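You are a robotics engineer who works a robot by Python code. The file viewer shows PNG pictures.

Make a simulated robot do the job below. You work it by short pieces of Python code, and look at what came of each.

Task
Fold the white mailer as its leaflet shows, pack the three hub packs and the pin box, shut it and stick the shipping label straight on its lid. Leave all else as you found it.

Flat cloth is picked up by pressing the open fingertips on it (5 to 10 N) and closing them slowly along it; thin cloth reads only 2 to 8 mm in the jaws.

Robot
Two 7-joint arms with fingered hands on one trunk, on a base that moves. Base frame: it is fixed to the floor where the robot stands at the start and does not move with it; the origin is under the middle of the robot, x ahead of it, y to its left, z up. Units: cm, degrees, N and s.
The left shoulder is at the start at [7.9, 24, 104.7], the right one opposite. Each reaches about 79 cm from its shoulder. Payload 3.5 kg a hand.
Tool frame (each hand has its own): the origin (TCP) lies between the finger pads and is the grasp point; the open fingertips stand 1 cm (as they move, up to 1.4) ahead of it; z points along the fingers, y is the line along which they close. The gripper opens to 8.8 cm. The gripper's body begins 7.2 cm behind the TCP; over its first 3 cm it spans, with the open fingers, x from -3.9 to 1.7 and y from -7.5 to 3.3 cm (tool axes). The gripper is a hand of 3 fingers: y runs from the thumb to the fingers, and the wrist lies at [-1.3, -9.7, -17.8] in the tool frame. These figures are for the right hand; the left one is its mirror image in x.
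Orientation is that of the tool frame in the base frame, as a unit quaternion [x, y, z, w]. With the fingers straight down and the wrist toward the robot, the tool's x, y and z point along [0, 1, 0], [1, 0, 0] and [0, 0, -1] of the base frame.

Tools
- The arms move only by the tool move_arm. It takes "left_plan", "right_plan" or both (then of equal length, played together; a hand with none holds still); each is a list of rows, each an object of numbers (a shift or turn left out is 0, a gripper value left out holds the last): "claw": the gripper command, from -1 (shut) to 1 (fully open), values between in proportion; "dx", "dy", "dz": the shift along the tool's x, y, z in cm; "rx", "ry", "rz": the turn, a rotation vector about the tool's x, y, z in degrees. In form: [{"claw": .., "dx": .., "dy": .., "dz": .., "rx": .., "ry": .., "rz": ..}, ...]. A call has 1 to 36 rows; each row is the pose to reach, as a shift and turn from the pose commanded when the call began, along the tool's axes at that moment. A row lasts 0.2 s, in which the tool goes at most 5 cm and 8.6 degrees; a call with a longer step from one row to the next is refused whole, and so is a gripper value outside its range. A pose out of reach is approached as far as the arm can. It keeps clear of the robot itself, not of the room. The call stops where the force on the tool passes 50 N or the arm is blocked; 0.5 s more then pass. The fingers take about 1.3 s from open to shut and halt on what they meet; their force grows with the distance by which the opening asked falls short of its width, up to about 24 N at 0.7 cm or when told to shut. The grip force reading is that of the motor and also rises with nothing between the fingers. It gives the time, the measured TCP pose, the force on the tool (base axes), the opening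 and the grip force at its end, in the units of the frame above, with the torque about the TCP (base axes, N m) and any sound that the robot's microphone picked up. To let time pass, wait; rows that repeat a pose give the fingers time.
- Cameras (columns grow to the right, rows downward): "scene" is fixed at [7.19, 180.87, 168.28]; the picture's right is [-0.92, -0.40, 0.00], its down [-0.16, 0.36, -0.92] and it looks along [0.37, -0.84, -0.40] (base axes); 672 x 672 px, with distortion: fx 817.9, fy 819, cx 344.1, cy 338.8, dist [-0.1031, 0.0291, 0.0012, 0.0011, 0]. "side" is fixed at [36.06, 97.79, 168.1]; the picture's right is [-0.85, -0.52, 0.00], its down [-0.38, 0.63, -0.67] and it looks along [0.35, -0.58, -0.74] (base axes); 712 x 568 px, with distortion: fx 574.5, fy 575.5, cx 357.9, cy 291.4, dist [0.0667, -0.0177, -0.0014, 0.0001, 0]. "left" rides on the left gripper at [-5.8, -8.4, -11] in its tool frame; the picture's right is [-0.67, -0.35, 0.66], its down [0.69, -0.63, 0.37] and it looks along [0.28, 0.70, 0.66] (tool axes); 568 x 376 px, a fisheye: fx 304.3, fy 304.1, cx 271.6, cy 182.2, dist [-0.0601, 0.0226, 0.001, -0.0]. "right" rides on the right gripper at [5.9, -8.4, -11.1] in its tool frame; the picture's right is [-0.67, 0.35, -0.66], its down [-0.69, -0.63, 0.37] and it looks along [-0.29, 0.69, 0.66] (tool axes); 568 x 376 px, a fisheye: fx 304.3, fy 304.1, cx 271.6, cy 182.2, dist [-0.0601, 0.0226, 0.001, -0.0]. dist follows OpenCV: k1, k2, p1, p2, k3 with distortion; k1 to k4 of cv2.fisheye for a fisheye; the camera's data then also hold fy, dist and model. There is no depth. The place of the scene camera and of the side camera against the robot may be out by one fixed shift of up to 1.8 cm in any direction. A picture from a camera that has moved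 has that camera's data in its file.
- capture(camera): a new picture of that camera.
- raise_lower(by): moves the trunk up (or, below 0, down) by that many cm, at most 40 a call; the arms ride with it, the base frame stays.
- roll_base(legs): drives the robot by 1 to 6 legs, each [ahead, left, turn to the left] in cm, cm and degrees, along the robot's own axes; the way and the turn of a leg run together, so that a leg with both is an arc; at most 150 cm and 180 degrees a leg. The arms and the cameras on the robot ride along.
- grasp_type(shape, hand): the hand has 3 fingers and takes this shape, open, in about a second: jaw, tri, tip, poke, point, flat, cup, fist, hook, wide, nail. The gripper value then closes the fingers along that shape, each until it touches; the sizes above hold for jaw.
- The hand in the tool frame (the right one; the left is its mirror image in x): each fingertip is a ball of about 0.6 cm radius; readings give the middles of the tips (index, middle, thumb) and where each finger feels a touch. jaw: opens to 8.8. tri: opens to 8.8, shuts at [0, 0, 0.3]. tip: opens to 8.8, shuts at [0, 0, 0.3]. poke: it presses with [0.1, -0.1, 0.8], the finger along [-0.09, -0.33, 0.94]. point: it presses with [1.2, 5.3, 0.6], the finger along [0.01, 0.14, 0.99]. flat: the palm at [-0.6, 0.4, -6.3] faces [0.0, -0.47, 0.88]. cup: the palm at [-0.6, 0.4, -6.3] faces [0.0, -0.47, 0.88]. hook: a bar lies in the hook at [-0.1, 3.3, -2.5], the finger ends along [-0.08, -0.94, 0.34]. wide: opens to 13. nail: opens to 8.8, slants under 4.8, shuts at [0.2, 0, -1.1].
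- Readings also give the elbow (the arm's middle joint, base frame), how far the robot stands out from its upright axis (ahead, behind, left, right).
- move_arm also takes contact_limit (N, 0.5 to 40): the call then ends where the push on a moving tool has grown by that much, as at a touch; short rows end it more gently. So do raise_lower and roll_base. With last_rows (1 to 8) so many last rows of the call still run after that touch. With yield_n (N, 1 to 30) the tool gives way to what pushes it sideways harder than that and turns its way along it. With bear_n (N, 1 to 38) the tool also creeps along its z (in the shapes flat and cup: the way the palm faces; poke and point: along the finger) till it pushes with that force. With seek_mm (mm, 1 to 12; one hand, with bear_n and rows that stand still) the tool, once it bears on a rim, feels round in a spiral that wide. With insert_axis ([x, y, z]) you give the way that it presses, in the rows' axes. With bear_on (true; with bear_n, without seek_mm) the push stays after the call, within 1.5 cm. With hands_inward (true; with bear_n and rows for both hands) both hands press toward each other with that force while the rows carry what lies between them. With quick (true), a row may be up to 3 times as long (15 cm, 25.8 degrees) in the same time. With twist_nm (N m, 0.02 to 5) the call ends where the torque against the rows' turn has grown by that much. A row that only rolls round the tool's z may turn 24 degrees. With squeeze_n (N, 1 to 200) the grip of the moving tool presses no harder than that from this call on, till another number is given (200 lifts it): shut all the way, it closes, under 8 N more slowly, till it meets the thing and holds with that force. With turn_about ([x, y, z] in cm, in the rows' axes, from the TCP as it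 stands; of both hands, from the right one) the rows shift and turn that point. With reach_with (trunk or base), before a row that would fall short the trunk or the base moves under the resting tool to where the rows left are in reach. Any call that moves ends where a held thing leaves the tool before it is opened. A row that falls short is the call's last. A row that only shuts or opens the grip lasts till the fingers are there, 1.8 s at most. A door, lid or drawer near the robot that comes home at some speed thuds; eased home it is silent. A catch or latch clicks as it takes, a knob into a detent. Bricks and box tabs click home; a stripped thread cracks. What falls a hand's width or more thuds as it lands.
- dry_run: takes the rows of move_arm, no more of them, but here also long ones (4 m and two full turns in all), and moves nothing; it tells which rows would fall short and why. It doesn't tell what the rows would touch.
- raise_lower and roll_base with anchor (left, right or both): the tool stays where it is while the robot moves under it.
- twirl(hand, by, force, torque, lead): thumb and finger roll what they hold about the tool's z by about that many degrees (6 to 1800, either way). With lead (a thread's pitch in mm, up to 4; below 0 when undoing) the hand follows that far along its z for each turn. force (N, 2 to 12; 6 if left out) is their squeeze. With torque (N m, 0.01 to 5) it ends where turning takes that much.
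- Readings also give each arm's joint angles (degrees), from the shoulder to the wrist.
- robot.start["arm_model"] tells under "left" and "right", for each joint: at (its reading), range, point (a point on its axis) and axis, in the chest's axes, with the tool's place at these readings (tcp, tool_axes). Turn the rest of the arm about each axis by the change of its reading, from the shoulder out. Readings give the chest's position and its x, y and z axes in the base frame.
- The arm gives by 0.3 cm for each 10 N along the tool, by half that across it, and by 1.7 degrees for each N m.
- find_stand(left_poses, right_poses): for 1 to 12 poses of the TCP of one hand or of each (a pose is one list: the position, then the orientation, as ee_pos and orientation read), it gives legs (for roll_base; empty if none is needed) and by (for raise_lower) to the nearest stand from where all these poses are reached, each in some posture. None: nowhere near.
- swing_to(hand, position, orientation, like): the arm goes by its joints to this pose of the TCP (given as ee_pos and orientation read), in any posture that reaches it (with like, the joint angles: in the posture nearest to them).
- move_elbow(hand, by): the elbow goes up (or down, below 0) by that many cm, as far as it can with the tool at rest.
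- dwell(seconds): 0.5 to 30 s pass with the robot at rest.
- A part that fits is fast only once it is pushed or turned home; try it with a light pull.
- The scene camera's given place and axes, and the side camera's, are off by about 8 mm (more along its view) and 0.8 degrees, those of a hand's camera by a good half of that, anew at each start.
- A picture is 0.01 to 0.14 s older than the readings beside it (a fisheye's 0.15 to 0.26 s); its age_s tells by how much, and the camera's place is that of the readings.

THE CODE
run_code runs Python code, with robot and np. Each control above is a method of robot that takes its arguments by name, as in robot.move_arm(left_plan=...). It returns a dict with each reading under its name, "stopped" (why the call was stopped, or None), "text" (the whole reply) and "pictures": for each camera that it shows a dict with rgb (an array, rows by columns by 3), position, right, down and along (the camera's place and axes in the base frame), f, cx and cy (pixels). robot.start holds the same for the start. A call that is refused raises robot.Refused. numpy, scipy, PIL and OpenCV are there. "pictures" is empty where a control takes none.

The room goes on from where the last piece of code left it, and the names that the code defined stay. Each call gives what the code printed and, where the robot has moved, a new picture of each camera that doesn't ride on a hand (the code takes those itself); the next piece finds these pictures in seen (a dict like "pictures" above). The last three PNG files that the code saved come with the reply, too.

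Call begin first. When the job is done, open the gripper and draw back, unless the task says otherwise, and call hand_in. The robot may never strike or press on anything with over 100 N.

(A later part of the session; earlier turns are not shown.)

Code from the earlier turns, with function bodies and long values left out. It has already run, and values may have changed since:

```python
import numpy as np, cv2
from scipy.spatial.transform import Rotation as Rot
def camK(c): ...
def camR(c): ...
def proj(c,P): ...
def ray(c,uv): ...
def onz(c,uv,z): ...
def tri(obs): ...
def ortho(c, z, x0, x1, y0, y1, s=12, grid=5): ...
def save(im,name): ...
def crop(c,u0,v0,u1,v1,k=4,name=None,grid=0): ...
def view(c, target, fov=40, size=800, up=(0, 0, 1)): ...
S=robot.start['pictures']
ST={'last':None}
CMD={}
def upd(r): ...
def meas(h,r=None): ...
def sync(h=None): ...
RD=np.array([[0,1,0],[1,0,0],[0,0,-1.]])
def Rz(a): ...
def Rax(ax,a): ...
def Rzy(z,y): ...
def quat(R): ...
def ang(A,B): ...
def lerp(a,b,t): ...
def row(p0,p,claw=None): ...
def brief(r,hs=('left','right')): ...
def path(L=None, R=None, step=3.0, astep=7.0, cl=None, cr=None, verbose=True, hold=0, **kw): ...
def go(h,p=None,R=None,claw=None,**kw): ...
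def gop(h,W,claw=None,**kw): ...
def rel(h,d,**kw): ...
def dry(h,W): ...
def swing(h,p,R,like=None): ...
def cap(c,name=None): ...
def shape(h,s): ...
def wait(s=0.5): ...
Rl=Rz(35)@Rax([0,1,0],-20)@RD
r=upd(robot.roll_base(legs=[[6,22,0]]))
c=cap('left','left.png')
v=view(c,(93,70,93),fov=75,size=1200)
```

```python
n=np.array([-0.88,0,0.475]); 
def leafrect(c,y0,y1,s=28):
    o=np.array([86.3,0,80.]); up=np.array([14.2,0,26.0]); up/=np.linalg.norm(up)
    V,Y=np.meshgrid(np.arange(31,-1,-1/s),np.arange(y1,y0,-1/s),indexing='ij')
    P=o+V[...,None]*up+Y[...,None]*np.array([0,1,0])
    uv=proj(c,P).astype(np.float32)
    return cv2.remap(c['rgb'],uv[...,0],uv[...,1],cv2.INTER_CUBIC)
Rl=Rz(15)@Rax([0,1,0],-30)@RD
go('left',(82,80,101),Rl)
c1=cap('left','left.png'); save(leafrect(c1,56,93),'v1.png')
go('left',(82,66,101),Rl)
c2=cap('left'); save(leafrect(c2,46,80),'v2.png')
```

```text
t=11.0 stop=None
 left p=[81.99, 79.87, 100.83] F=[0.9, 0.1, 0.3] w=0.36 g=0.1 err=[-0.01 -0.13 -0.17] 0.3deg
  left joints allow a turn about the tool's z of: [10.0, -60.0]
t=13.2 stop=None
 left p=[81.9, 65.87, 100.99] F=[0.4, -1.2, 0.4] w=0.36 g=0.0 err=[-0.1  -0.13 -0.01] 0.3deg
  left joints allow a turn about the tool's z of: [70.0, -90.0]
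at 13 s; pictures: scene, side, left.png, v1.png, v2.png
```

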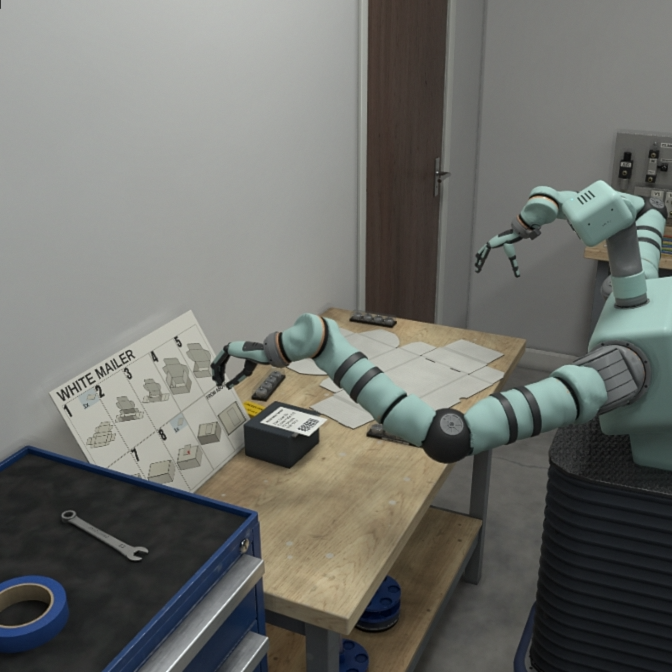

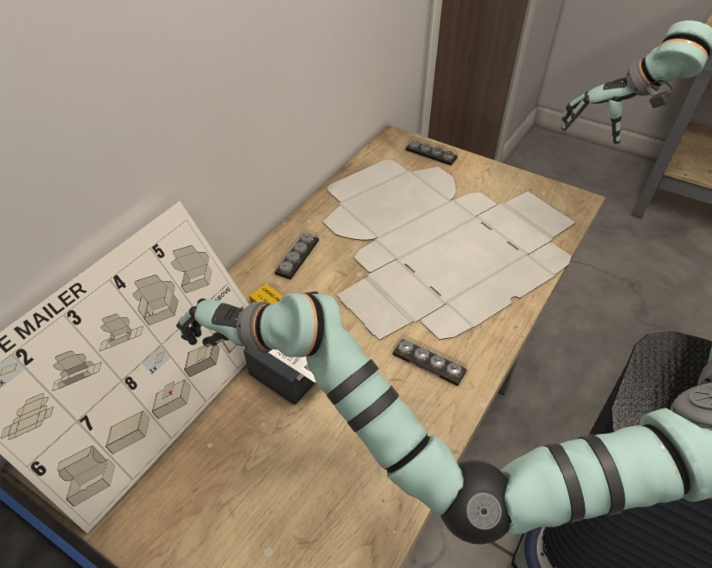

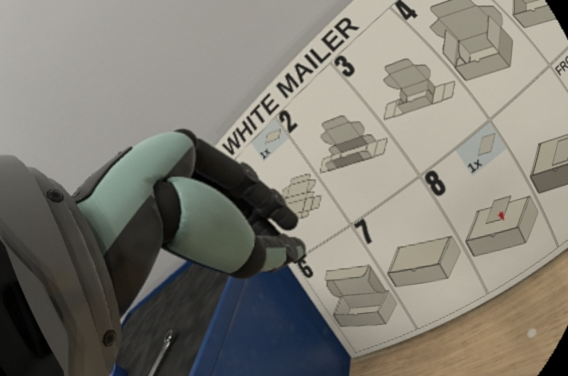

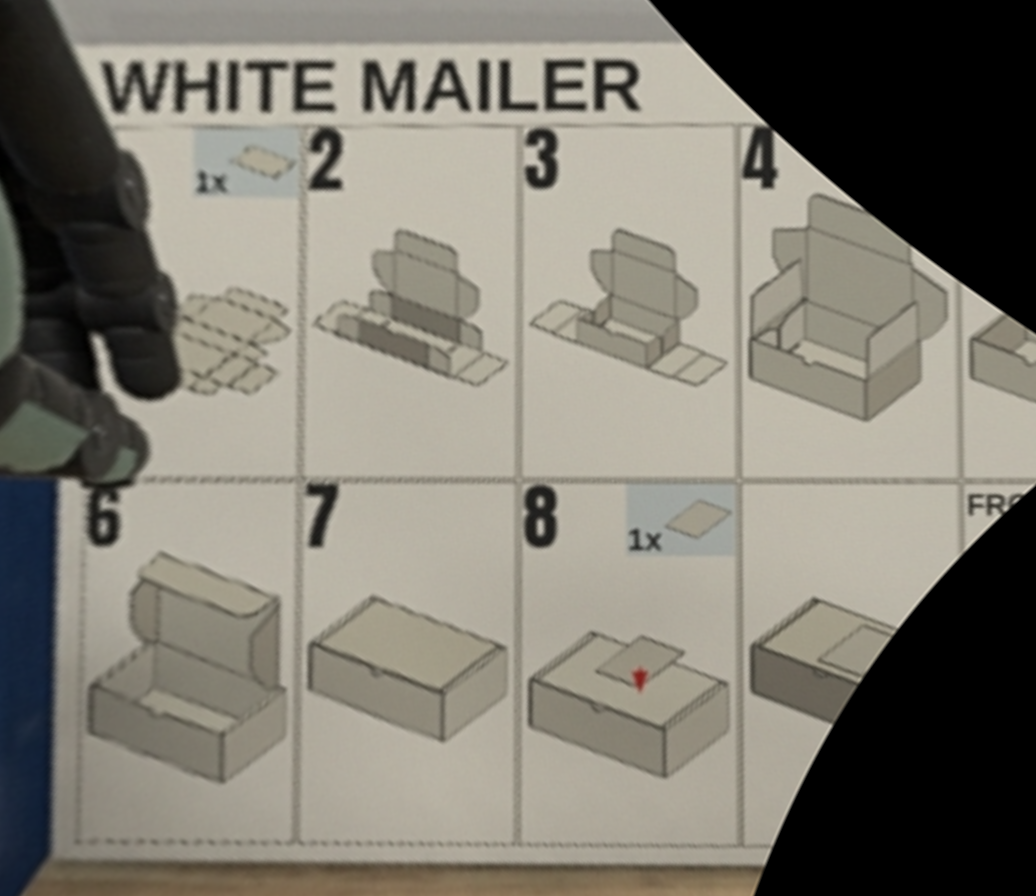

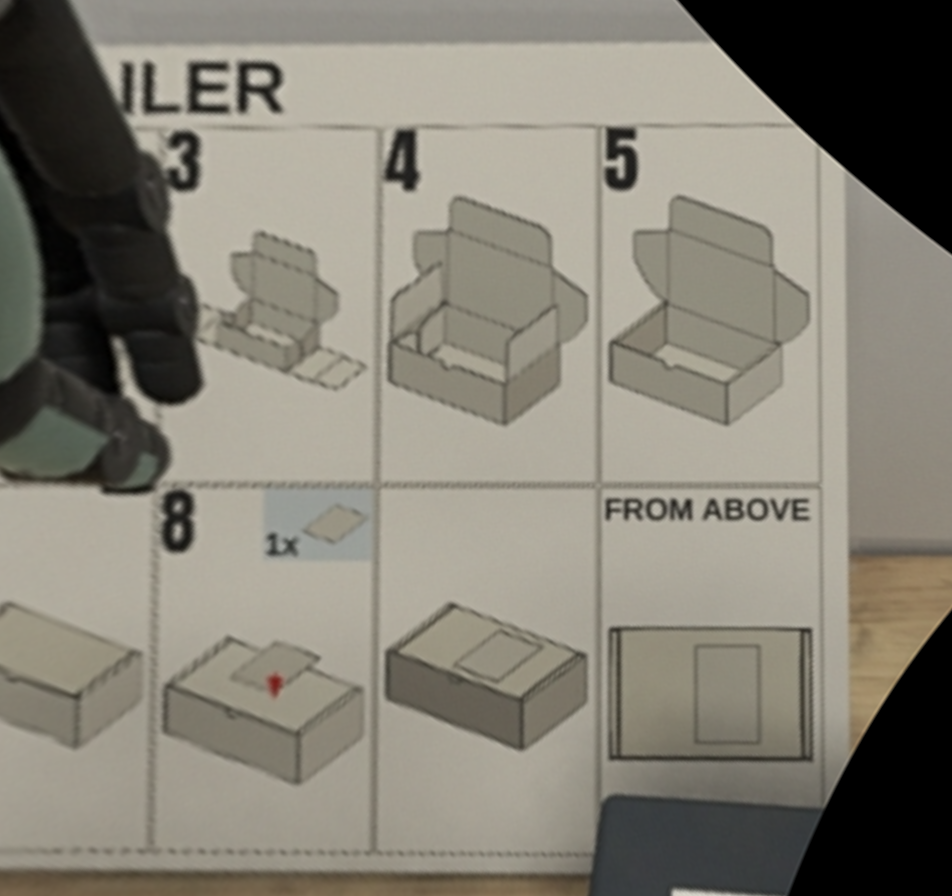

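```python
go('left',(68,64,100),Rz(20)@RD)
cp1=cap('left','p1.png')
go('left',(62,58,93),Rz(10)@Rax([0,1,0],-25)@RD)
cp2=cap('left','p2.png')
go('left',(55,45,103),RD)
r=upd(robot.roll_base(legs=[[0,-12,0]])); sync(); brief(r); print(r['robot x, y, heading'],r['stands out'])
cb1=cap('left','b1.png')
```

```text
t=14.7 stop=None
 left p=[67.95, 63.93, 99.68] F=[0.0, 0.4, 0.0] w=0.36 g=0.1 err=[-0.05 -0.07 -0.32] 0.3deg
  left joints allow a turn about the tool's z of: [100.0, -70.0]
t=16.0 stop=None
 left p=[62.0, 58.0, 93.09] F=[-0.5, -0.5, 0.1] w=0.36 g=0.0 err=[0.   0.   0.09] 0.3deg
  left joints allow a turn about the tool's z of: [290.0, -50.0]
t=18.2 stop=None
 left p=[55.12, 44.84, 103.02] F=[0.9, -0.8, 0.6] w=0.36 g=0.0 err=[ 0.12 -0.16  0.02] 0.3deg
  left joints allow a turn about the tool's z of: [90.0, -50.0]
t=20.1 stop=None
 left p=[54.97, 32.71, 102.89] F=[0.7, -0.4, 0.1] w=0.36 g=0.0 err=[0. 0. 0.] 0.0deg
 right p=[50.18, -24.17, 102.95] F=[1.0, -0.2, -0.4] w=8.77 g=0.1 err=[0. 0. 0.] 0.0deg
[6.26, 10.14, 0.0] [53.3, 25.2, 55.0, 58.9]
at 20 s; pictures: scene, side, p1.png, p2.png, b1.png
```

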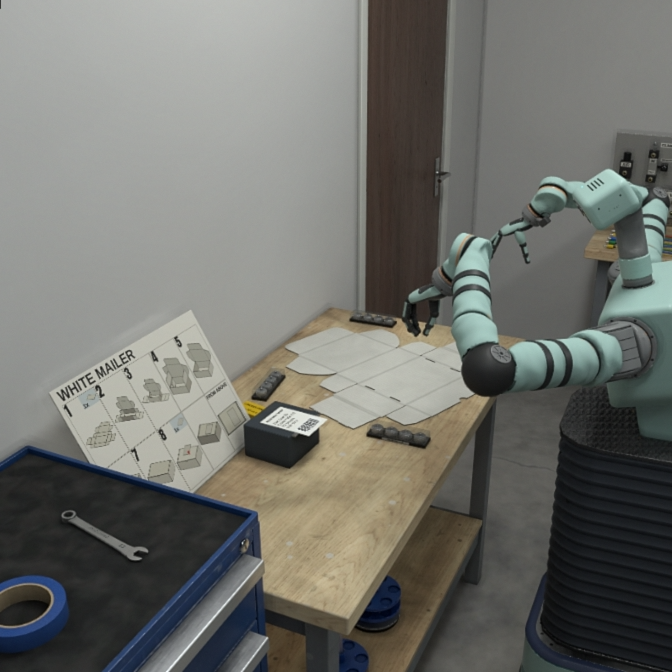

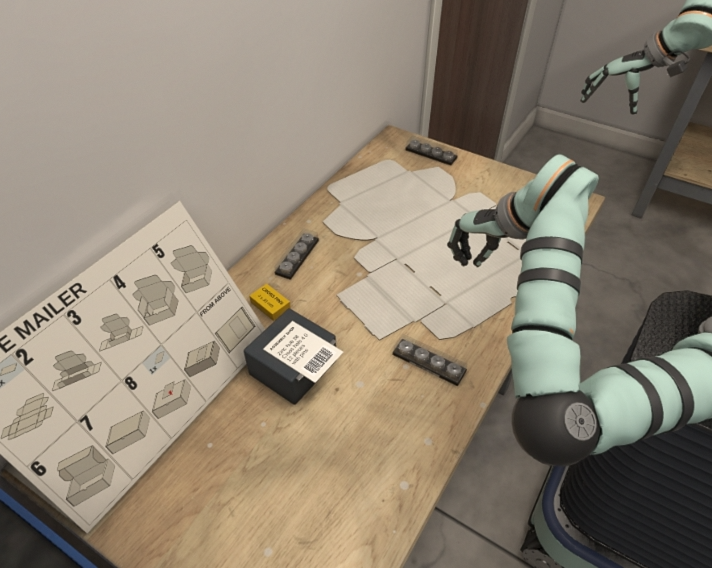

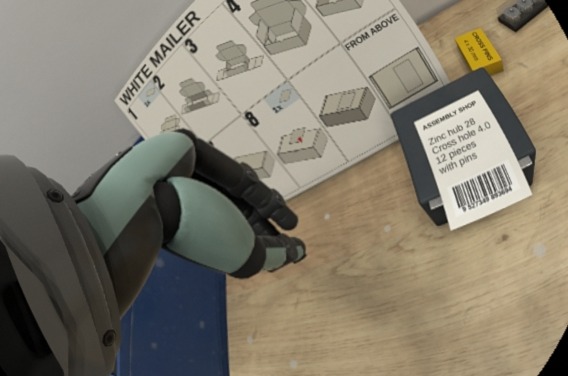

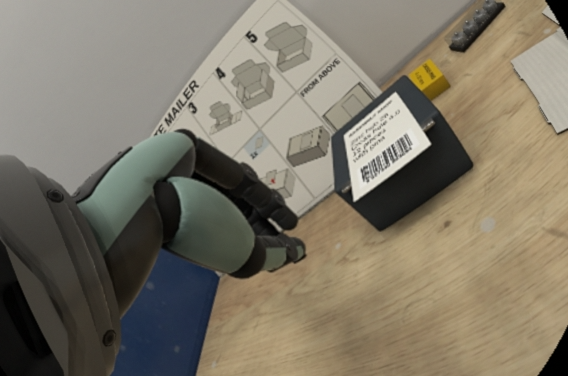

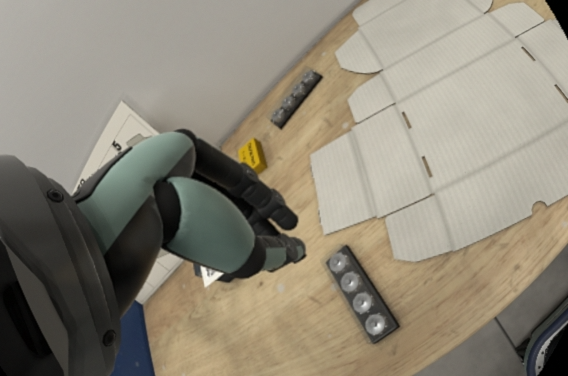

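```python
CAL=[('left',cb1),('left',cp1),('left',cp2)]
def tips(h,r=None):
    r=r or ST['last']; p,R=meas(h,r)
    return p+np.array(r[h+'_fingertips'])@R.T
go('left',(58,48,90),RD)
go('left',(58,48,83),RD)
CAL.append(('left',cap('left')))
r=go('left',(58,48,79.5),RD,contact_limit=2,step=0.3)
print(r['text']); print(tips('left'))
r=wait(0.5); brief(r,['left']); print(tips('left'))
go('left',(58,48,92),RD)
```

```text
t=22.6 stop=None
 left p=[57.94, 48.19, 90.37] F=[0.8, -0.7, -0.2] w=0.36 g=0.1 err=[-0.06  0.19  0.37] 0.3deg
  left joints allow a turn about the tool's z of: [100.0, -70.0]
t=23.6 stop=None
 left p=[58.18, 48.16, 83.19] F=[0.3, -0.8, 0.2] w=0.36 g=0.1 err=[0.18 0.16 0.19] 0.3deg
  left joints allow a turn about the tool's z of: [120.0, -70.0]
STOPPED: stopped in row 9 (left hand): the force on the tool changed by as much as was asked; the commanded pose now lies on the row's line, as far along as the tool got
t=25.9 stop=stopped in row 9 (left hand): the force on the tool changed by as much as was asked; the commanded pose now lies on the row's line, as far along as the tool got
 left p=[58.21, 47.98, 81.14] F=[-0.3, -0.3, -0.2] w=0.36 g=0.0 err=[0. 0. 0.] 0.0deg
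  left joints allow a turn about the tool's z of: [130.0, -70.0]
  stopped in row 9 (left hand): the force on the tool changed by as much as was asked; the commanded pose now lies on the row's line, as far along as the tool got
clock: 25.9
left_ee_pos: [58.21, 47.98, 81.14]
left_orientation: [0.709, 0.705, 0.001, 0.0]
left_wrist_force: [-0.3, -0.3, -0.2]
left_moment: [-0.01, 0.01, 0.01]
left_width: 0.36
left_finger_force: 0.0
left_shape: jaw
left_fingertips: [[-0.51, 0.84, 0.38], [0.82, 0.78, 0.44], [-0.01, -0.88, 0.33]]
left_joint angles: [22.6, 71.2, -2.8, 115.1, 78.1, -82.4, 56.4]
left_elbow: [22.9, 61.47, 94.3]
right_ee_pos: [50.27, -23.97, 102.88]
right_orientation: [0.707, 0.707, -0.001, -0.001]
right_wrist_force: [-0.5, 0.5, 1.0]
right_moment: [-0.03, 0.03, 0.04]
right_width: 8.77
right_finger_force: 0.0
right_shape: jaw
right_fingertips: [[0.49, 4.83, 0.17], [-0.9, 4.98, 0.29], [-0.01, -5.01, 0.11]]
right_joint angles: [79.0, 118.8, -41.3, 129.4, -104.1, 77.9, -158.5]
right_elbow: [16.83, -41.43, 117.23]
left joints allow a turn about the tool's z of: [130.0, -70.0]
trunk travel left (down, up): [-13.5, 32.0]
robot x, y, heading: [6.26, 10.16, 0.0]
stands out: [56.5, 25.2, 59.2, 58.9]
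chest position: [11.31, 9.99, 105.0]
chest axes: [[0.9634, 0.0013, -0.2682], [-0.0014, 1.0, -0.0001], [0.2682, 0.0005, 0.9634]]
stopped in row 9 (left hand): the force on the tool changed by as much as was asked; the commanded pose now lies on the row's line, as far along as the tool got
[[59.04763982 47.46579136 80.76046212]
 [58.9952493  48.79619288 80.7022641 ]
 [57.33042647 47.97544523 80.80874531]]
t=26.4 stop=None
 left p=[58.21, 47.99, 81.14] F=[-0.2, 0.1, -0.5] w=0.36 g=0.1 err=[0.   0.01 0.  ] 0.0deg
  left_mean force: [-0.23, -0.14, 0.08]
  right_mean force: [-0.07, -0.09, -0.29]
[[59.04763982 47.47579136 80.76046212]
 [58.9952493  48.80619288 80.7022641 ]
 [57.33042647 47.98544523 80.80874531]]
t=27.7 stop=None
 left p=[57.98, 48.02, 92.08] F=[0.5, -0.5, 0.3] w=0.36 g=0.1 err=[-0.02  0.02  0.08] 0.3deg
  left joints allow a turn about the tool's z of: [100.0, -70.0]
at 28 s; pictures: scene, side
```

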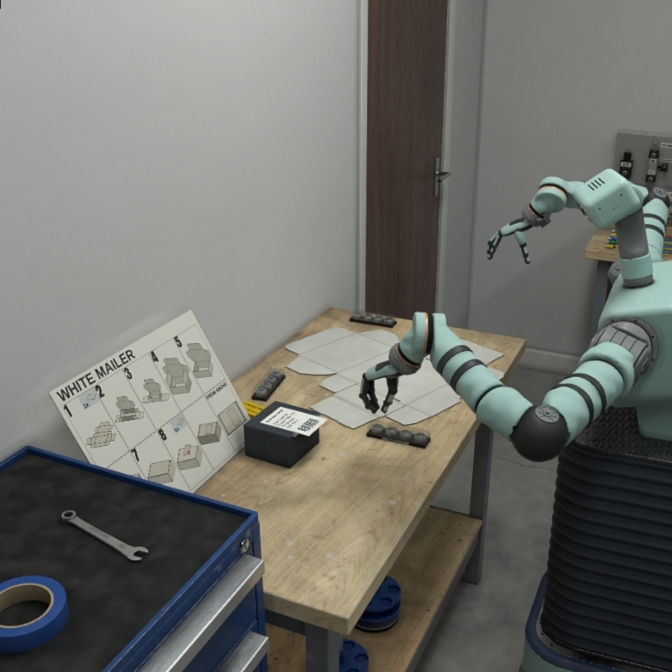

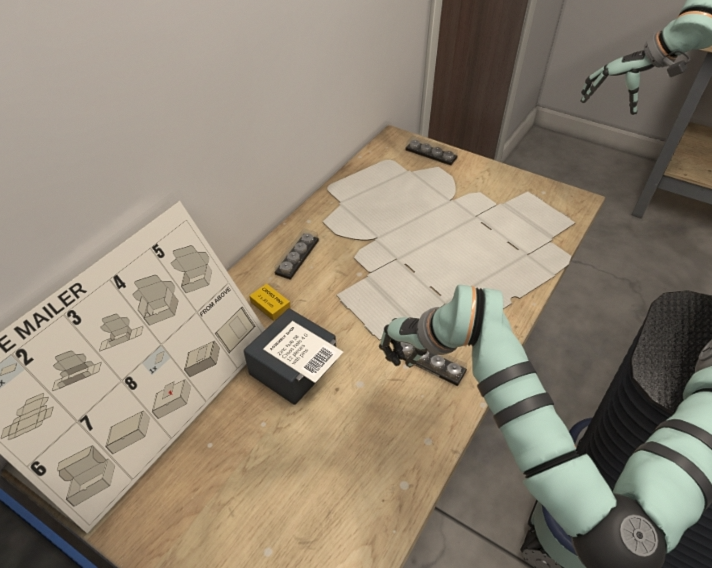

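```python
def brief(r,hs=('left','right')):
    s='t=%.1f'%r['clock']+(' STOP=%s'%r['stopped'] if r['stopped'] else '')
    for h in hs:
        s+='\n %s p=%s F=%s w=%s g=%s'%(h,r[h+'_ee_pos'],r.get(h+'_mean force',r[h+'_wrist_force']),r[h+'_width'],r[h+'_finger_force'])
        if h in CMD:
            m=meas(h,r); s+=' err=%s %.1fdeg'%(np.round(m[0]-CMD[h][0],2),ang(m[1],CMD[h][1]))
    known=set(robot.start.keys())
    for k in r:
        if k not in known and 'joints allow' not in k and 'mean force' not in k and not k.startswith('stopped in'): s+='\n  %s: %s'%(k,r[k])
    print(s)
go('left',(58,48,81.5),RD,verbose=False)
for z in [81.2,81.1,81.0,80.9,80.8,80.7]:
    r=go('left',(58,48,z),RD,hold=3,verbose=False); print(z,r['left_ee_pos'],r.get('left_mean force'),tips('left')[:,2].round(2))
    if r['left_mean force'][2]>4: break
print(r['text'])
go('left',(58,48,95),RD)
for p,R in [((60,35,95),RD),((60,28,93),Rz(20)@Rax([0,1,0],10)@RD),((72,28,97),Rz(-10)@RD),((62,22,103),Rz(30)@RD),((56,30,105),Rz(-25)@Rax([0,1,0],15)@RD)]:
    go('left',p,R); wait(0.5); CAL.append(('left',cap('left')))
go('left',(50,42,100),RD)
```

```text
81.2 [58.02, 47.92, 81.09] [0.38, -0.35, 0.09] [80.71 80.65 80.76]
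81.1 [57.9, 48.08, 81.05] [0.08, 0.06, -0.07] [80.67 80.61 80.72]
81.0 [57.83, 47.99, 81.07] [0.51, 0.77, 2.37] [80.69 80.63 80.74]
80.9 [57.83, 48.01, 81.06] [0.45, -0.05, 3.5] [80.68 80.73 80.84]
80.8 [57.83, 47.9, 81.02] [0.2, -0.14, 5.36] [80.65 80.69 80.8 ]
clock: 33.5
left_ee_pos: [57.83, 47.9, 81.02]
left_orientation: [0.707, 0.707, 0.001, -0.001]
left_wrist_force: [0.4, -0.6, 5.5]
left_mean force: [0.2, -0.14, 5.36]
left_moment: [0.0, 0.04, 0.01]
left_width: 0.5
left_finger_force: 0.1
left_shape: jaw
left_fingertips: [[-0.48, 0.94, 0.37], [0.88, 0.83, 0.33], [0.0, -0.8, 0.22]]
left_touch: [-, [0.65, 0.6, 0.97], [-0.32, -1.11, 0.99]]
left_joint angles: [21.9, 71.9, -2.9, 115.9, 77.6, -81.9, 57.6]
left_elbow: [22.66, 61.81, 94.56]
right_ee_pos: [50.23, -24.02, 102.87]
right_orientation: [0.707, 0.707, -0.001, -0.001]
right_wrist_force: [-0.2, 0.4, 0.4]
right_mean force: [-0.2, 0.12, 0.06]
right_moment: [0.01, -0.01, -0.01]
right_width: 8.77
right_finger_force: 0.1
right_shape: jaw
right_fingertips: [[0.49, 4.83, 0.17], [-0.9, 4.98, 0.29], [-0.01, -5.01, 0.11]]
right_joint angles: [79.0, 118.8, -41.2, 129.4, -104.1, 78.0, -158.6]
right_elbow: [16.94, -41.39, 116.93]
left joints allow a turn about the tool's z of: [130.0, -70.0]
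trunk travel left (down, up): [-13.5, 32.0]
robot x, y, heading: [6.26, 10.16, 0.0]
stands out: [56.1, 25.2, 59.3, 59.0]
chest position: [11.22, 9.86, 104.98]
chest axes: [[0.9633, 0.0015, -0.2683], [-0.0015, 1.0, 0.0004], [0.2683, 0.0, 0.9633]]
t=35.1
 left p=[57.79, 47.85, 94.72] F=[-0.3, -0.5, -0.5] w=0.49 g=0.0 err=[-0.21 -0.15 -0.28] 0.2deg
t=37.1
 left p=[60.02, 34.89, 94.78] F=[-0.3, -0.3, -1.0] w=0.49 g=0.1 err=[ 0.02 -0.11 -0.22] 0.2deg
t=38.9
 left p=[59.81, 28.3, 93.03] F=[-0.4, -1.5, -0.5] w=0.49 g=0.1 err=[-0.19  0.3   0.03] 0.3deg
t=40.8
 left p=[72.14, 28.07, 96.81] F=[0.3, 0.1, 0.4] w=0.49 g=0.0 err=[ 0.14  0.07 -0.19] 0.2deg
t=42.9
 left p=[62.2, 21.91, 102.95] F=[0.7, 0.2, 1.1] w=0.49 g=0.0 err=[ 0.2  -0.09 -0.05] 0.5deg
t=45.6
 left p=[55.91, 30.19, 105.03] F=[-0.2, -0.6, -0.2] w=0.49 g=0.0 err=[-0.09  0.19  0.03] 0.2deg
t=48.1
 left p=[50.06, 42.02, 99.85] F=[0.0, 0.0, 0.4] w=0.49 g=0.0 err=[ 0.06  0.02 -0.15] 0.4deg
at 48 s; pictures: scene, side
```

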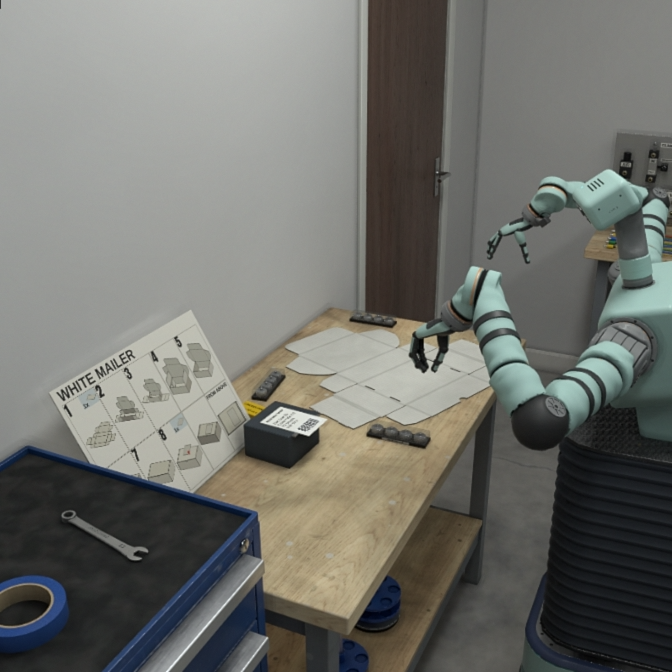

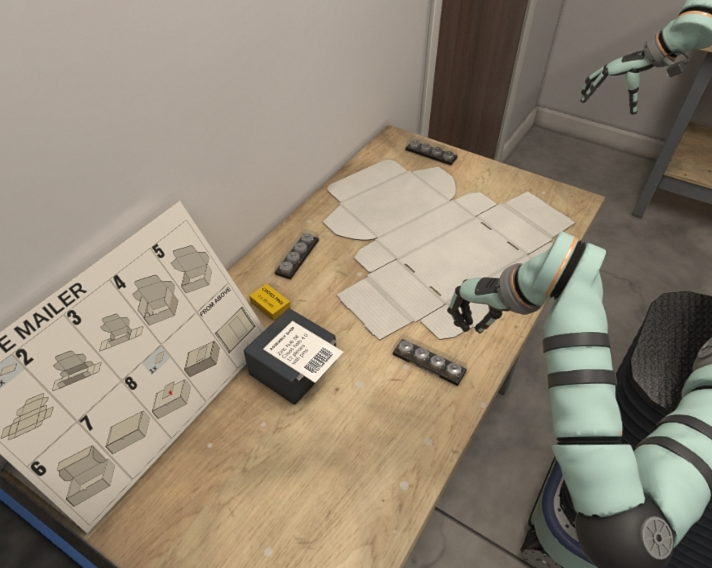

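```python
ZT=80.05
go('right',None,None,claw=-0.9,hold=4)
for p,R in [((58,-15,97),RD),((60,-8,92),Rz(-20)@Rax([0,1,0],10)@RD),((72,-10,96),Rz(10)@RD),((62,0,102),Rz(-30)@RD),((56,-8,104),Rz(25)@Rax([0,1,0],15)@RD),((76,-12,93),Rz(-20)@Rax([0,1,0],-15)@RD),((55,-12,86),Rz(-10)@Rax([0,1,0],-15)@RD)]:
    go('right',p,R); wait(0.5); CAL.append(('right',cap('right')))
go('right',(50,-22,100),RD)
save(np.vstack([np.hstack([CAL[i][1]['rgb'] for i in (4,5,6)]),np.hstack([CAL[i][1]['rgb'] for i in (7,8,9)]),np.hstack([CAL[i][1]['rgb'] for i in (10,11,12)]),np.hstack([CAL[i][1]['rgb'] for i in (13,14,15)])]),'m.png')
```

```text
t=51.6
 right p=[50.18, -24.01, 103.02] F=[-0.02, -0.18, -0.07] w=0.4 g=0.0 err=[0.   0.16 0.07] 0.0deg
t=53.1
 right p=[57.95, -14.66, 97.25] F=[0.3, -1.4, -0.1] w=0.4 g=0.1 err=[-0.05  0.34  0.25] 0.3deg
t=55.3
 right p=[59.82, -7.85, 92.13] F=[0.2, -0.3, 0.6] w=0.4 g=0.1 err=[-0.18  0.15  0.13] 0.4deg
t=57.4
 right p=[72.2, -9.88, 96.02] F=[0.7, 0.6, 0.6] w=0.4 g=0.0 err=[0.2  0.12 0.02] 0.2deg
t=60.2
 right p=[61.85, 0.38, 102.13] F=[-0.1, -0.2, 0.1] w=0.4 g=0.1 err=[-0.15  0.38  0.13] 0.3deg
t=63.1
 right p=[55.92, -7.77, 104.1] F=[-0.4, 0.2, -0.3] w=0.4 g=0.1 err=[-0.08  0.23  0.1 ] 0.4deg
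t=66.2
 right p=[76.19, -11.94, 93.21] F=[-0.2, -0.7, 1.0] w=0.41 g=0.0 err=[0.19 0.06 0.21] 0.3deg
t=69.3
 right p=[59.67, -11.51, 87.81] F=[-0.3, 0.3, -0.8] w=0.41 g=0.1 err=[4.67 0.49 1.81] 2.4deg
  right hand out of reach, approached as far as the arm can: row 7 (row 7: joint 3, 5 at its end (1 is at the shoulder); short by 2.1 cm and 1.0 degrees)
t=71.5
 right p=[54.31, -21.94, 101.62] F=[-0.1, -0.4, 0.4] w=0.41 g=0.0 err=[4.31 0.06 1.62] 1.9deg
at 71 s; pictures: scene, side, m.png
```

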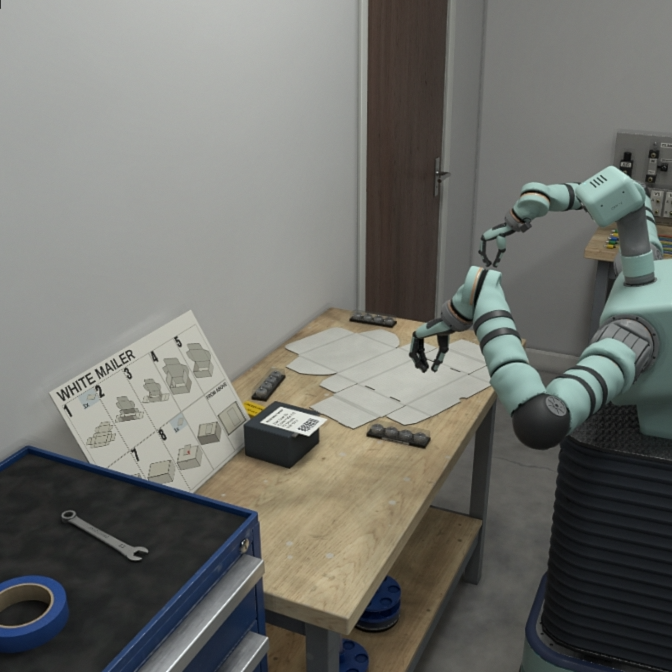

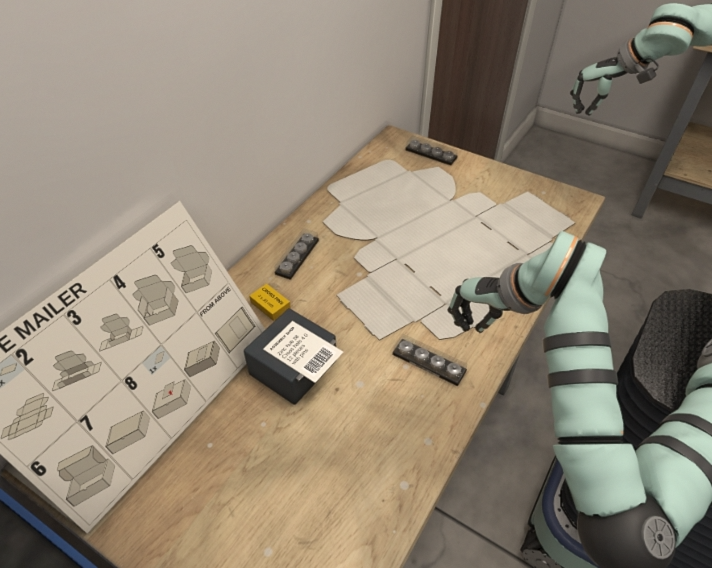

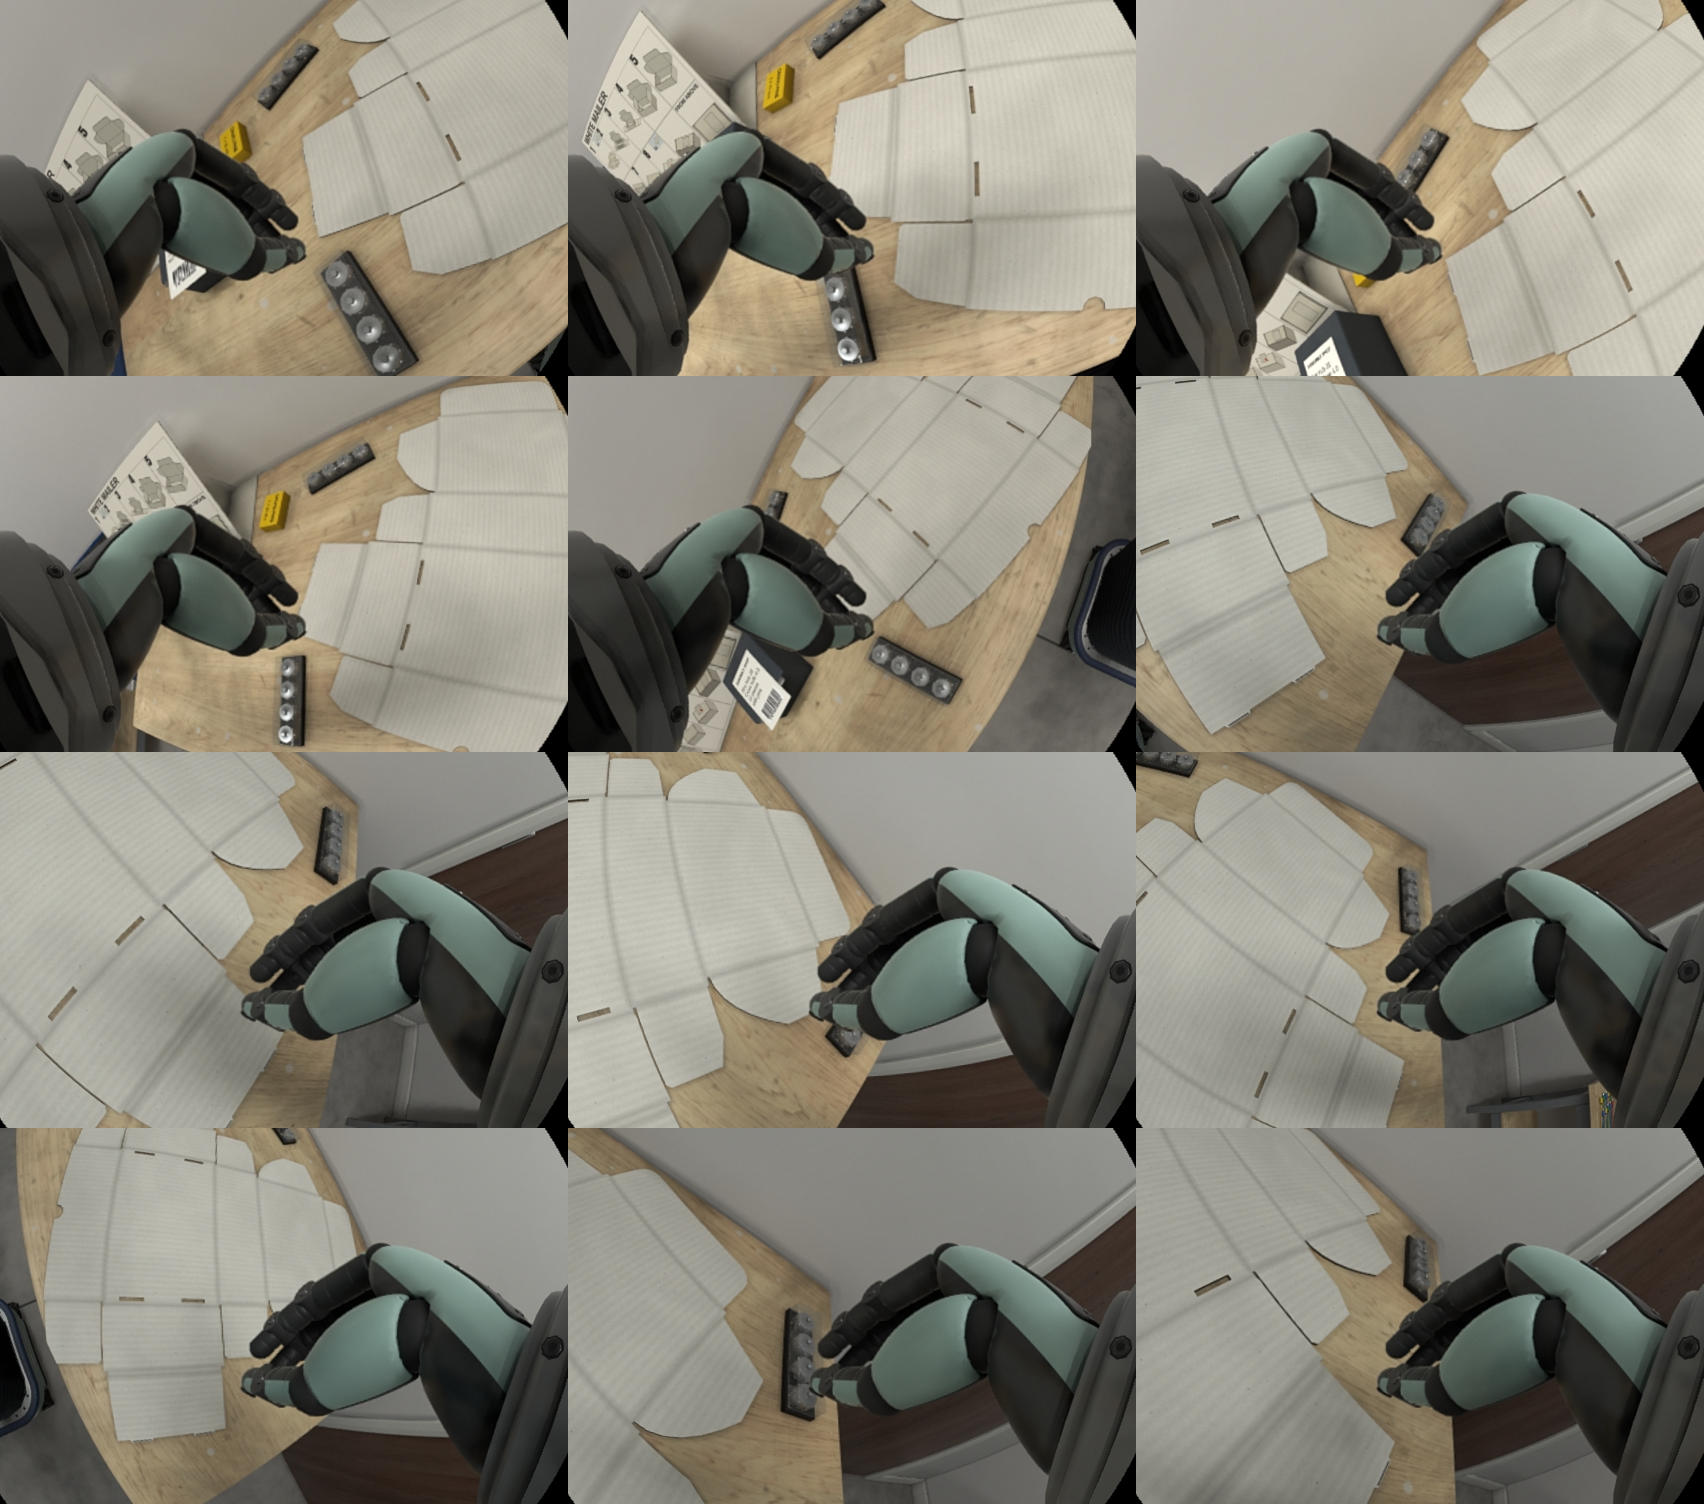

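```python
src=open('lib2.py').read()
src=src.replace("""        for h in W:
            CMD[h]=seq[h][j-1]
        i=j""","""        short=False
        for h in W:
            CMD[h]=seq[h][j-1]
            if any(k.startswith(h+' hand out of reach') for k in r):
                m=meas(h,r)
                if np.linalg.norm(m[0]-CMD[h][0])>0.45 or ang(m[1],CMD[h][1])>1.0:
                    print('SHORT',h,np.round(m[0]-CMD[h][0],2),round(ang(m[1],CMD[h][1]),1)); sync(h); short=True
        if short: break
        i=j""")
i0=src.index('def brief'); i1=src.index('def path')
src=src[:i0]+src[i1:]
src=src.replace("ST={'last':None}\nCMD={}\n","")
open('lib2.py','w').write(src); exec(src); sync()
from scipy.optimize import least_squares
def handmask(name):
    m=np.full((376,568),255,np.uint8)
    if name=='left': pts=[(0,140),(60,150),(130,135),(190,118),(260,165),(312,215),(315,265),(240,290),(170,270),(135,330),(130,376),(0,376)]
    else: pts=[(568,150),(520,175),(440,125),(380,105),(300,150),(238,215),(232,270),(320,298),(400,275),(450,330),(460,376),(568,376)]
    cv2.fillPoly(m,[np.array(pts)],0)
    U,V=np.meshgrid(np.arange(568),np.arange(376)); m[np.hypot(U-271.6,V-182.2)>300]=0
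    return m
views=[(n,c) for n,c in CAL]+[('side',S['side']),('scene',S['scene'])]
def corr(c,x):
    d=dict(c); Rc=camR(c).T  # columns right, down, along
    Rn=Rc@Rot.from_rotvec(np.radians(x[3:6])).as_matrix()
    d['position']=c['position']+Rc@x[:3]; d['right'],d['down'],d['along']=Rn.T
    return d
X={k:np.zeros(6) for k in ['left','right','side','scene']}
def patch(c,P,half,s):
    a=np.arange(-half,half+1)/s
    G=np.stack(np.meshgrid(a,a,indexing='ij'),-1)
    uv=proj(c,np.concatenate([G+P[:2],np.full(G.shape[:2]+(1,),P[2])],-1)).astype(np.float32)
    return uv
gr=[cv2.cvtColor(c['rgb'],cv2.COLOR_RGB2LAB).astype(np.float32) for n,c in views]
gr=[g[...,0]-2.0*(g[...,2]-128) for g in gr]
mk=[handmask(n) if n in('left','right') else np.full(c['rgb'].shape[:2],255,np.uint8) for n,c in views]
feat=[(71.8,19.6),(64.2,22.5),(56,2),(64,-1),(80,33.8),(67,38.7),(63.5,31.3),(61,24.5),(58,32.6),(56,31),(50.3,16.3),(75,18.8),(77.5,25),(82.5,23),(81.8,15),(94.5,17),(94.5,9),(75,-5.5),(67.3,-2.9),(64.8,-10),(70,-11.7),(60.3,-18),(47,-13),(52.3,3),(49.5,-4),(83.5,-15.8),(88.5,-10.5),(78,-14),(96,-12),(101,5),(45,0)]
def match(X,rad):
    obs=[]
    for fi,f in enumerate(feat):
        P=np.array([f[0],f[1],ZT+0.2]); cand=[]
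        for vi,(n,c) in enumerate(views):
            cc=corr(c,X[n]); uv=patch(cc,P,20+rad,10)
            m=cv2.remap(mk[vi],uv[...,0],uv[...,1],cv2.INTER_NEAREST,borderValue=0)
            if m[rad:-rad,rad:-rad].min()==0: continue
            d=P-cc['position']; res=np.linalg.norm(d)/cc['f']/np.sqrt(abs(d[2])/np.linalg.norm(d))
            if res>0.3: continue
            cand.append((res,vi,cc,cv2.GaussianBlur(cv2.remap(gr[vi],uv[...,0],uv[...,1],cv2.INTER_CUBIC),(0,0),1.2)))
        if len(cand)<2: continue
        cand.sort(key=lambda t:t[0]); T=cand[0][3][rad:-rad,rad:-rad]
        for res,vi,cc,im in cand:
            Rm=cv2.matchTemplate(im,T,cv2.TM_CCOEFF_NORMED); a,b=np.unravel_index(Rm.argmax(),Rm.shape)
            if Rm.max()<0.75 or min(a,b)==0 or max(a,b)==2*rad: continue
            da=0.5*(Rm[a-1,b]-Rm[a+1,b])/(Rm[a-1,b]-2*Rm[a,b]+Rm[a+1,b]); db=0.5*(Rm[a,b-1]-Rm[a,b+1])/(Rm[a,b-1]-2*Rm[a,b]+Rm[a,b+1])
            Q=P+np.array([(a+da-rad)/10,(b+db-rad)/10,0]); obs.append((fi,vi,proj(cc,Q)))
    return obs
names=list(X)
for it,rad in enumerate([30,10,7]):
    obs=match(X,rad); nv=len(views)
    def res(p):
        Xs={n:p[6*i:6*i+6] for i,n in enumerate(names)}; F=p[24:24+2*len(feat)].reshape(-1,2); E=p[24+2*len(feat):].reshape(-1,6)
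        cs=[corr(c,Xs[n]+E[i]) for i,(n,c) in enumerate(views)]
        o=[proj(cs[vi],np.r_[F[fi],ZT+0.2])-uv for fi,vi,uv in obs]
        return np.r_[np.ravel(o)/0.6,p[:24]/np.array([.4,.4,.4,.5,.5,.5]*2+[1.2,1.2,1.2,.8,.8,.8]*2),(F-np.array(feat)).ravel()/5,(E/np.array([.06,.06,.06,.1,.1,.1])).ravel()]
    p0=np.r_[np.concatenate([X[n] for n in names]),np.ravel(feat),np.zeros(6*nv)]
    s=least_squares(res,p0,loss='soft_l1',max_nfev=15)
    X={n:s.x[6*i:6*i+6] for i,n in enumerate(names)}
    print(len(obs),np.median(np.abs(s.fun[:2*len(obs)]))*.6,{n:X[n].round(2) for n in X})
EV=s.x[24+2*len(feat):].reshape(-1,6)
```

```text
179 0.11155411676917026 {'left': array([-0.42,  0.01, -1.49,  0.16, -0.24,  0.08]), 'right': array([-0.12,  0.25,  0.54,  0.21,  0.04,  0.02]), 'side': array([ 0.21,  0.42,  0.76, -0.3 , -0.34, -0.59]), 'scene': array([ 0.,  0.,  0.,  0., -0.,  0.])}
181 0.11083034042989937 {'left': array([-0.24,  0.02, -1.47,  0.31, -0.27,  0.09]), 'right': array([-0.08,  0.33,  0.59,  0.21,  0.1 ,  0.06]), 'side': array([ 0.53,  0.77,  1.15, -0.02, -0.45, -0.46]), 'scene': array([ 0.,  0., -0.,  0., -0., -0.])}
182 0.09909073056191176 {'left': array([-0.22, -0.03, -1.49,  0.29, -0.31,  0.12]), 'right': array([-0.05,  0.33,  0.62,  0.21,  0.08,  0.08]), 'side': array([ 0.53,  0.78,  1.09, -0.01, -0.47, -0.44]), 'scene': array([ 0.,  0., -0.,  0.,  0.,  0.])}
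at 71 s; pictures: none, as the robot has not moved
```

```python
XC={k:v.copy() for k,v in X.items()}
def cap(c,name=None):
    p=corr(robot.capture(camera=c)['pictures'][c],XC[c]); p['name']=c
    if name: save(p['rgb'],name)
    return p
def frame(x,y,a): return (np.array([x,y,ZT]),Rz(a))
def B2W(p,B=None):
    B=B or BX; return B[0]+np.asarray(p,float)@B[1].T
def W2B(p,B=None):
    B=B or BX; return (np.asarray(p,float)-B[0])@B[1]
def orthoB(cs,B,z,x0,x1,y0,y1,s=20,grid=5):
    xs=np.arange(x1,x0,-1/s); ys=np.arange(y1,y0,-1/s)
    Xg,Yg=np.meshgrid(xs,ys,indexing='ij'); P=B2W(np.stack([Xg,Yg,np.full_like(Xg,z)],-1),B)
    acc=np.zeros(Xg.shape+(3,)); W=np.zeros(Xg.shape)+1e-12
    for c in cs:
        uv=proj(c,P).astype(np.float32); n=c['name']
        m=handmask(n) if (n in('left','right') and len(cs)>1) else np.full(c['rgb'].shape[:2],255,np.uint8)
        w=cv2.remap(m,uv[...,0],uv[...,1],cv2.INTER_NEAREST,borderValue=0)/255.
        d=P-c['position']; D=np.linalg.norm(d,axis=-1); q=(c['f']/D*np.sqrt(abs(d[...,2])/D))/10
        w=w*q**8; acc+=w[...,None]*cv2.remap(c['rgb'],uv[...,0],uv[...,1],cv2.INTER_CUBIC); W+=w
    im=np.ascontiguousarray((acc/W[...,None]).clip(0,255).astype(np.uint8))
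    if grid:
        for x in np.arange(np.ceil(x0/grid)*grid,x1,grid):
            r=int(round((x1-x)*s)); cv2.putText(im,'%g'%x,(2,r+4),0,0.45,(255,0,0),1)
            for y in np.arange(np.ceil(y0/grid)*grid,y1,grid):
                q=int(round((y1-y)*s)); cv2.drawMarker(im,(q,r),(255,0,0),cv2.MARKER_CROSS,5,1)
        for y in np.arange(np.ceil(y0/grid)*grid,y1,grid):
            q=int(round((y1-y)*s)); cv2.putText(im,'%g'%y,(q-8,14),0,0.45,(255,0,0),1)
    return im
CV=[dict(corr(c,XC[n]+EV[i]),name=n) for i,(n,c) in enumerate(views)]
BX=frame(63.9,10.6,-21.5)
im=orthoB(CV[:-1],BX,0.2,-18,42,-31,31,s=22); save(im,'mos.png')
```

```text
at 71 s; pictures: mos.png
```

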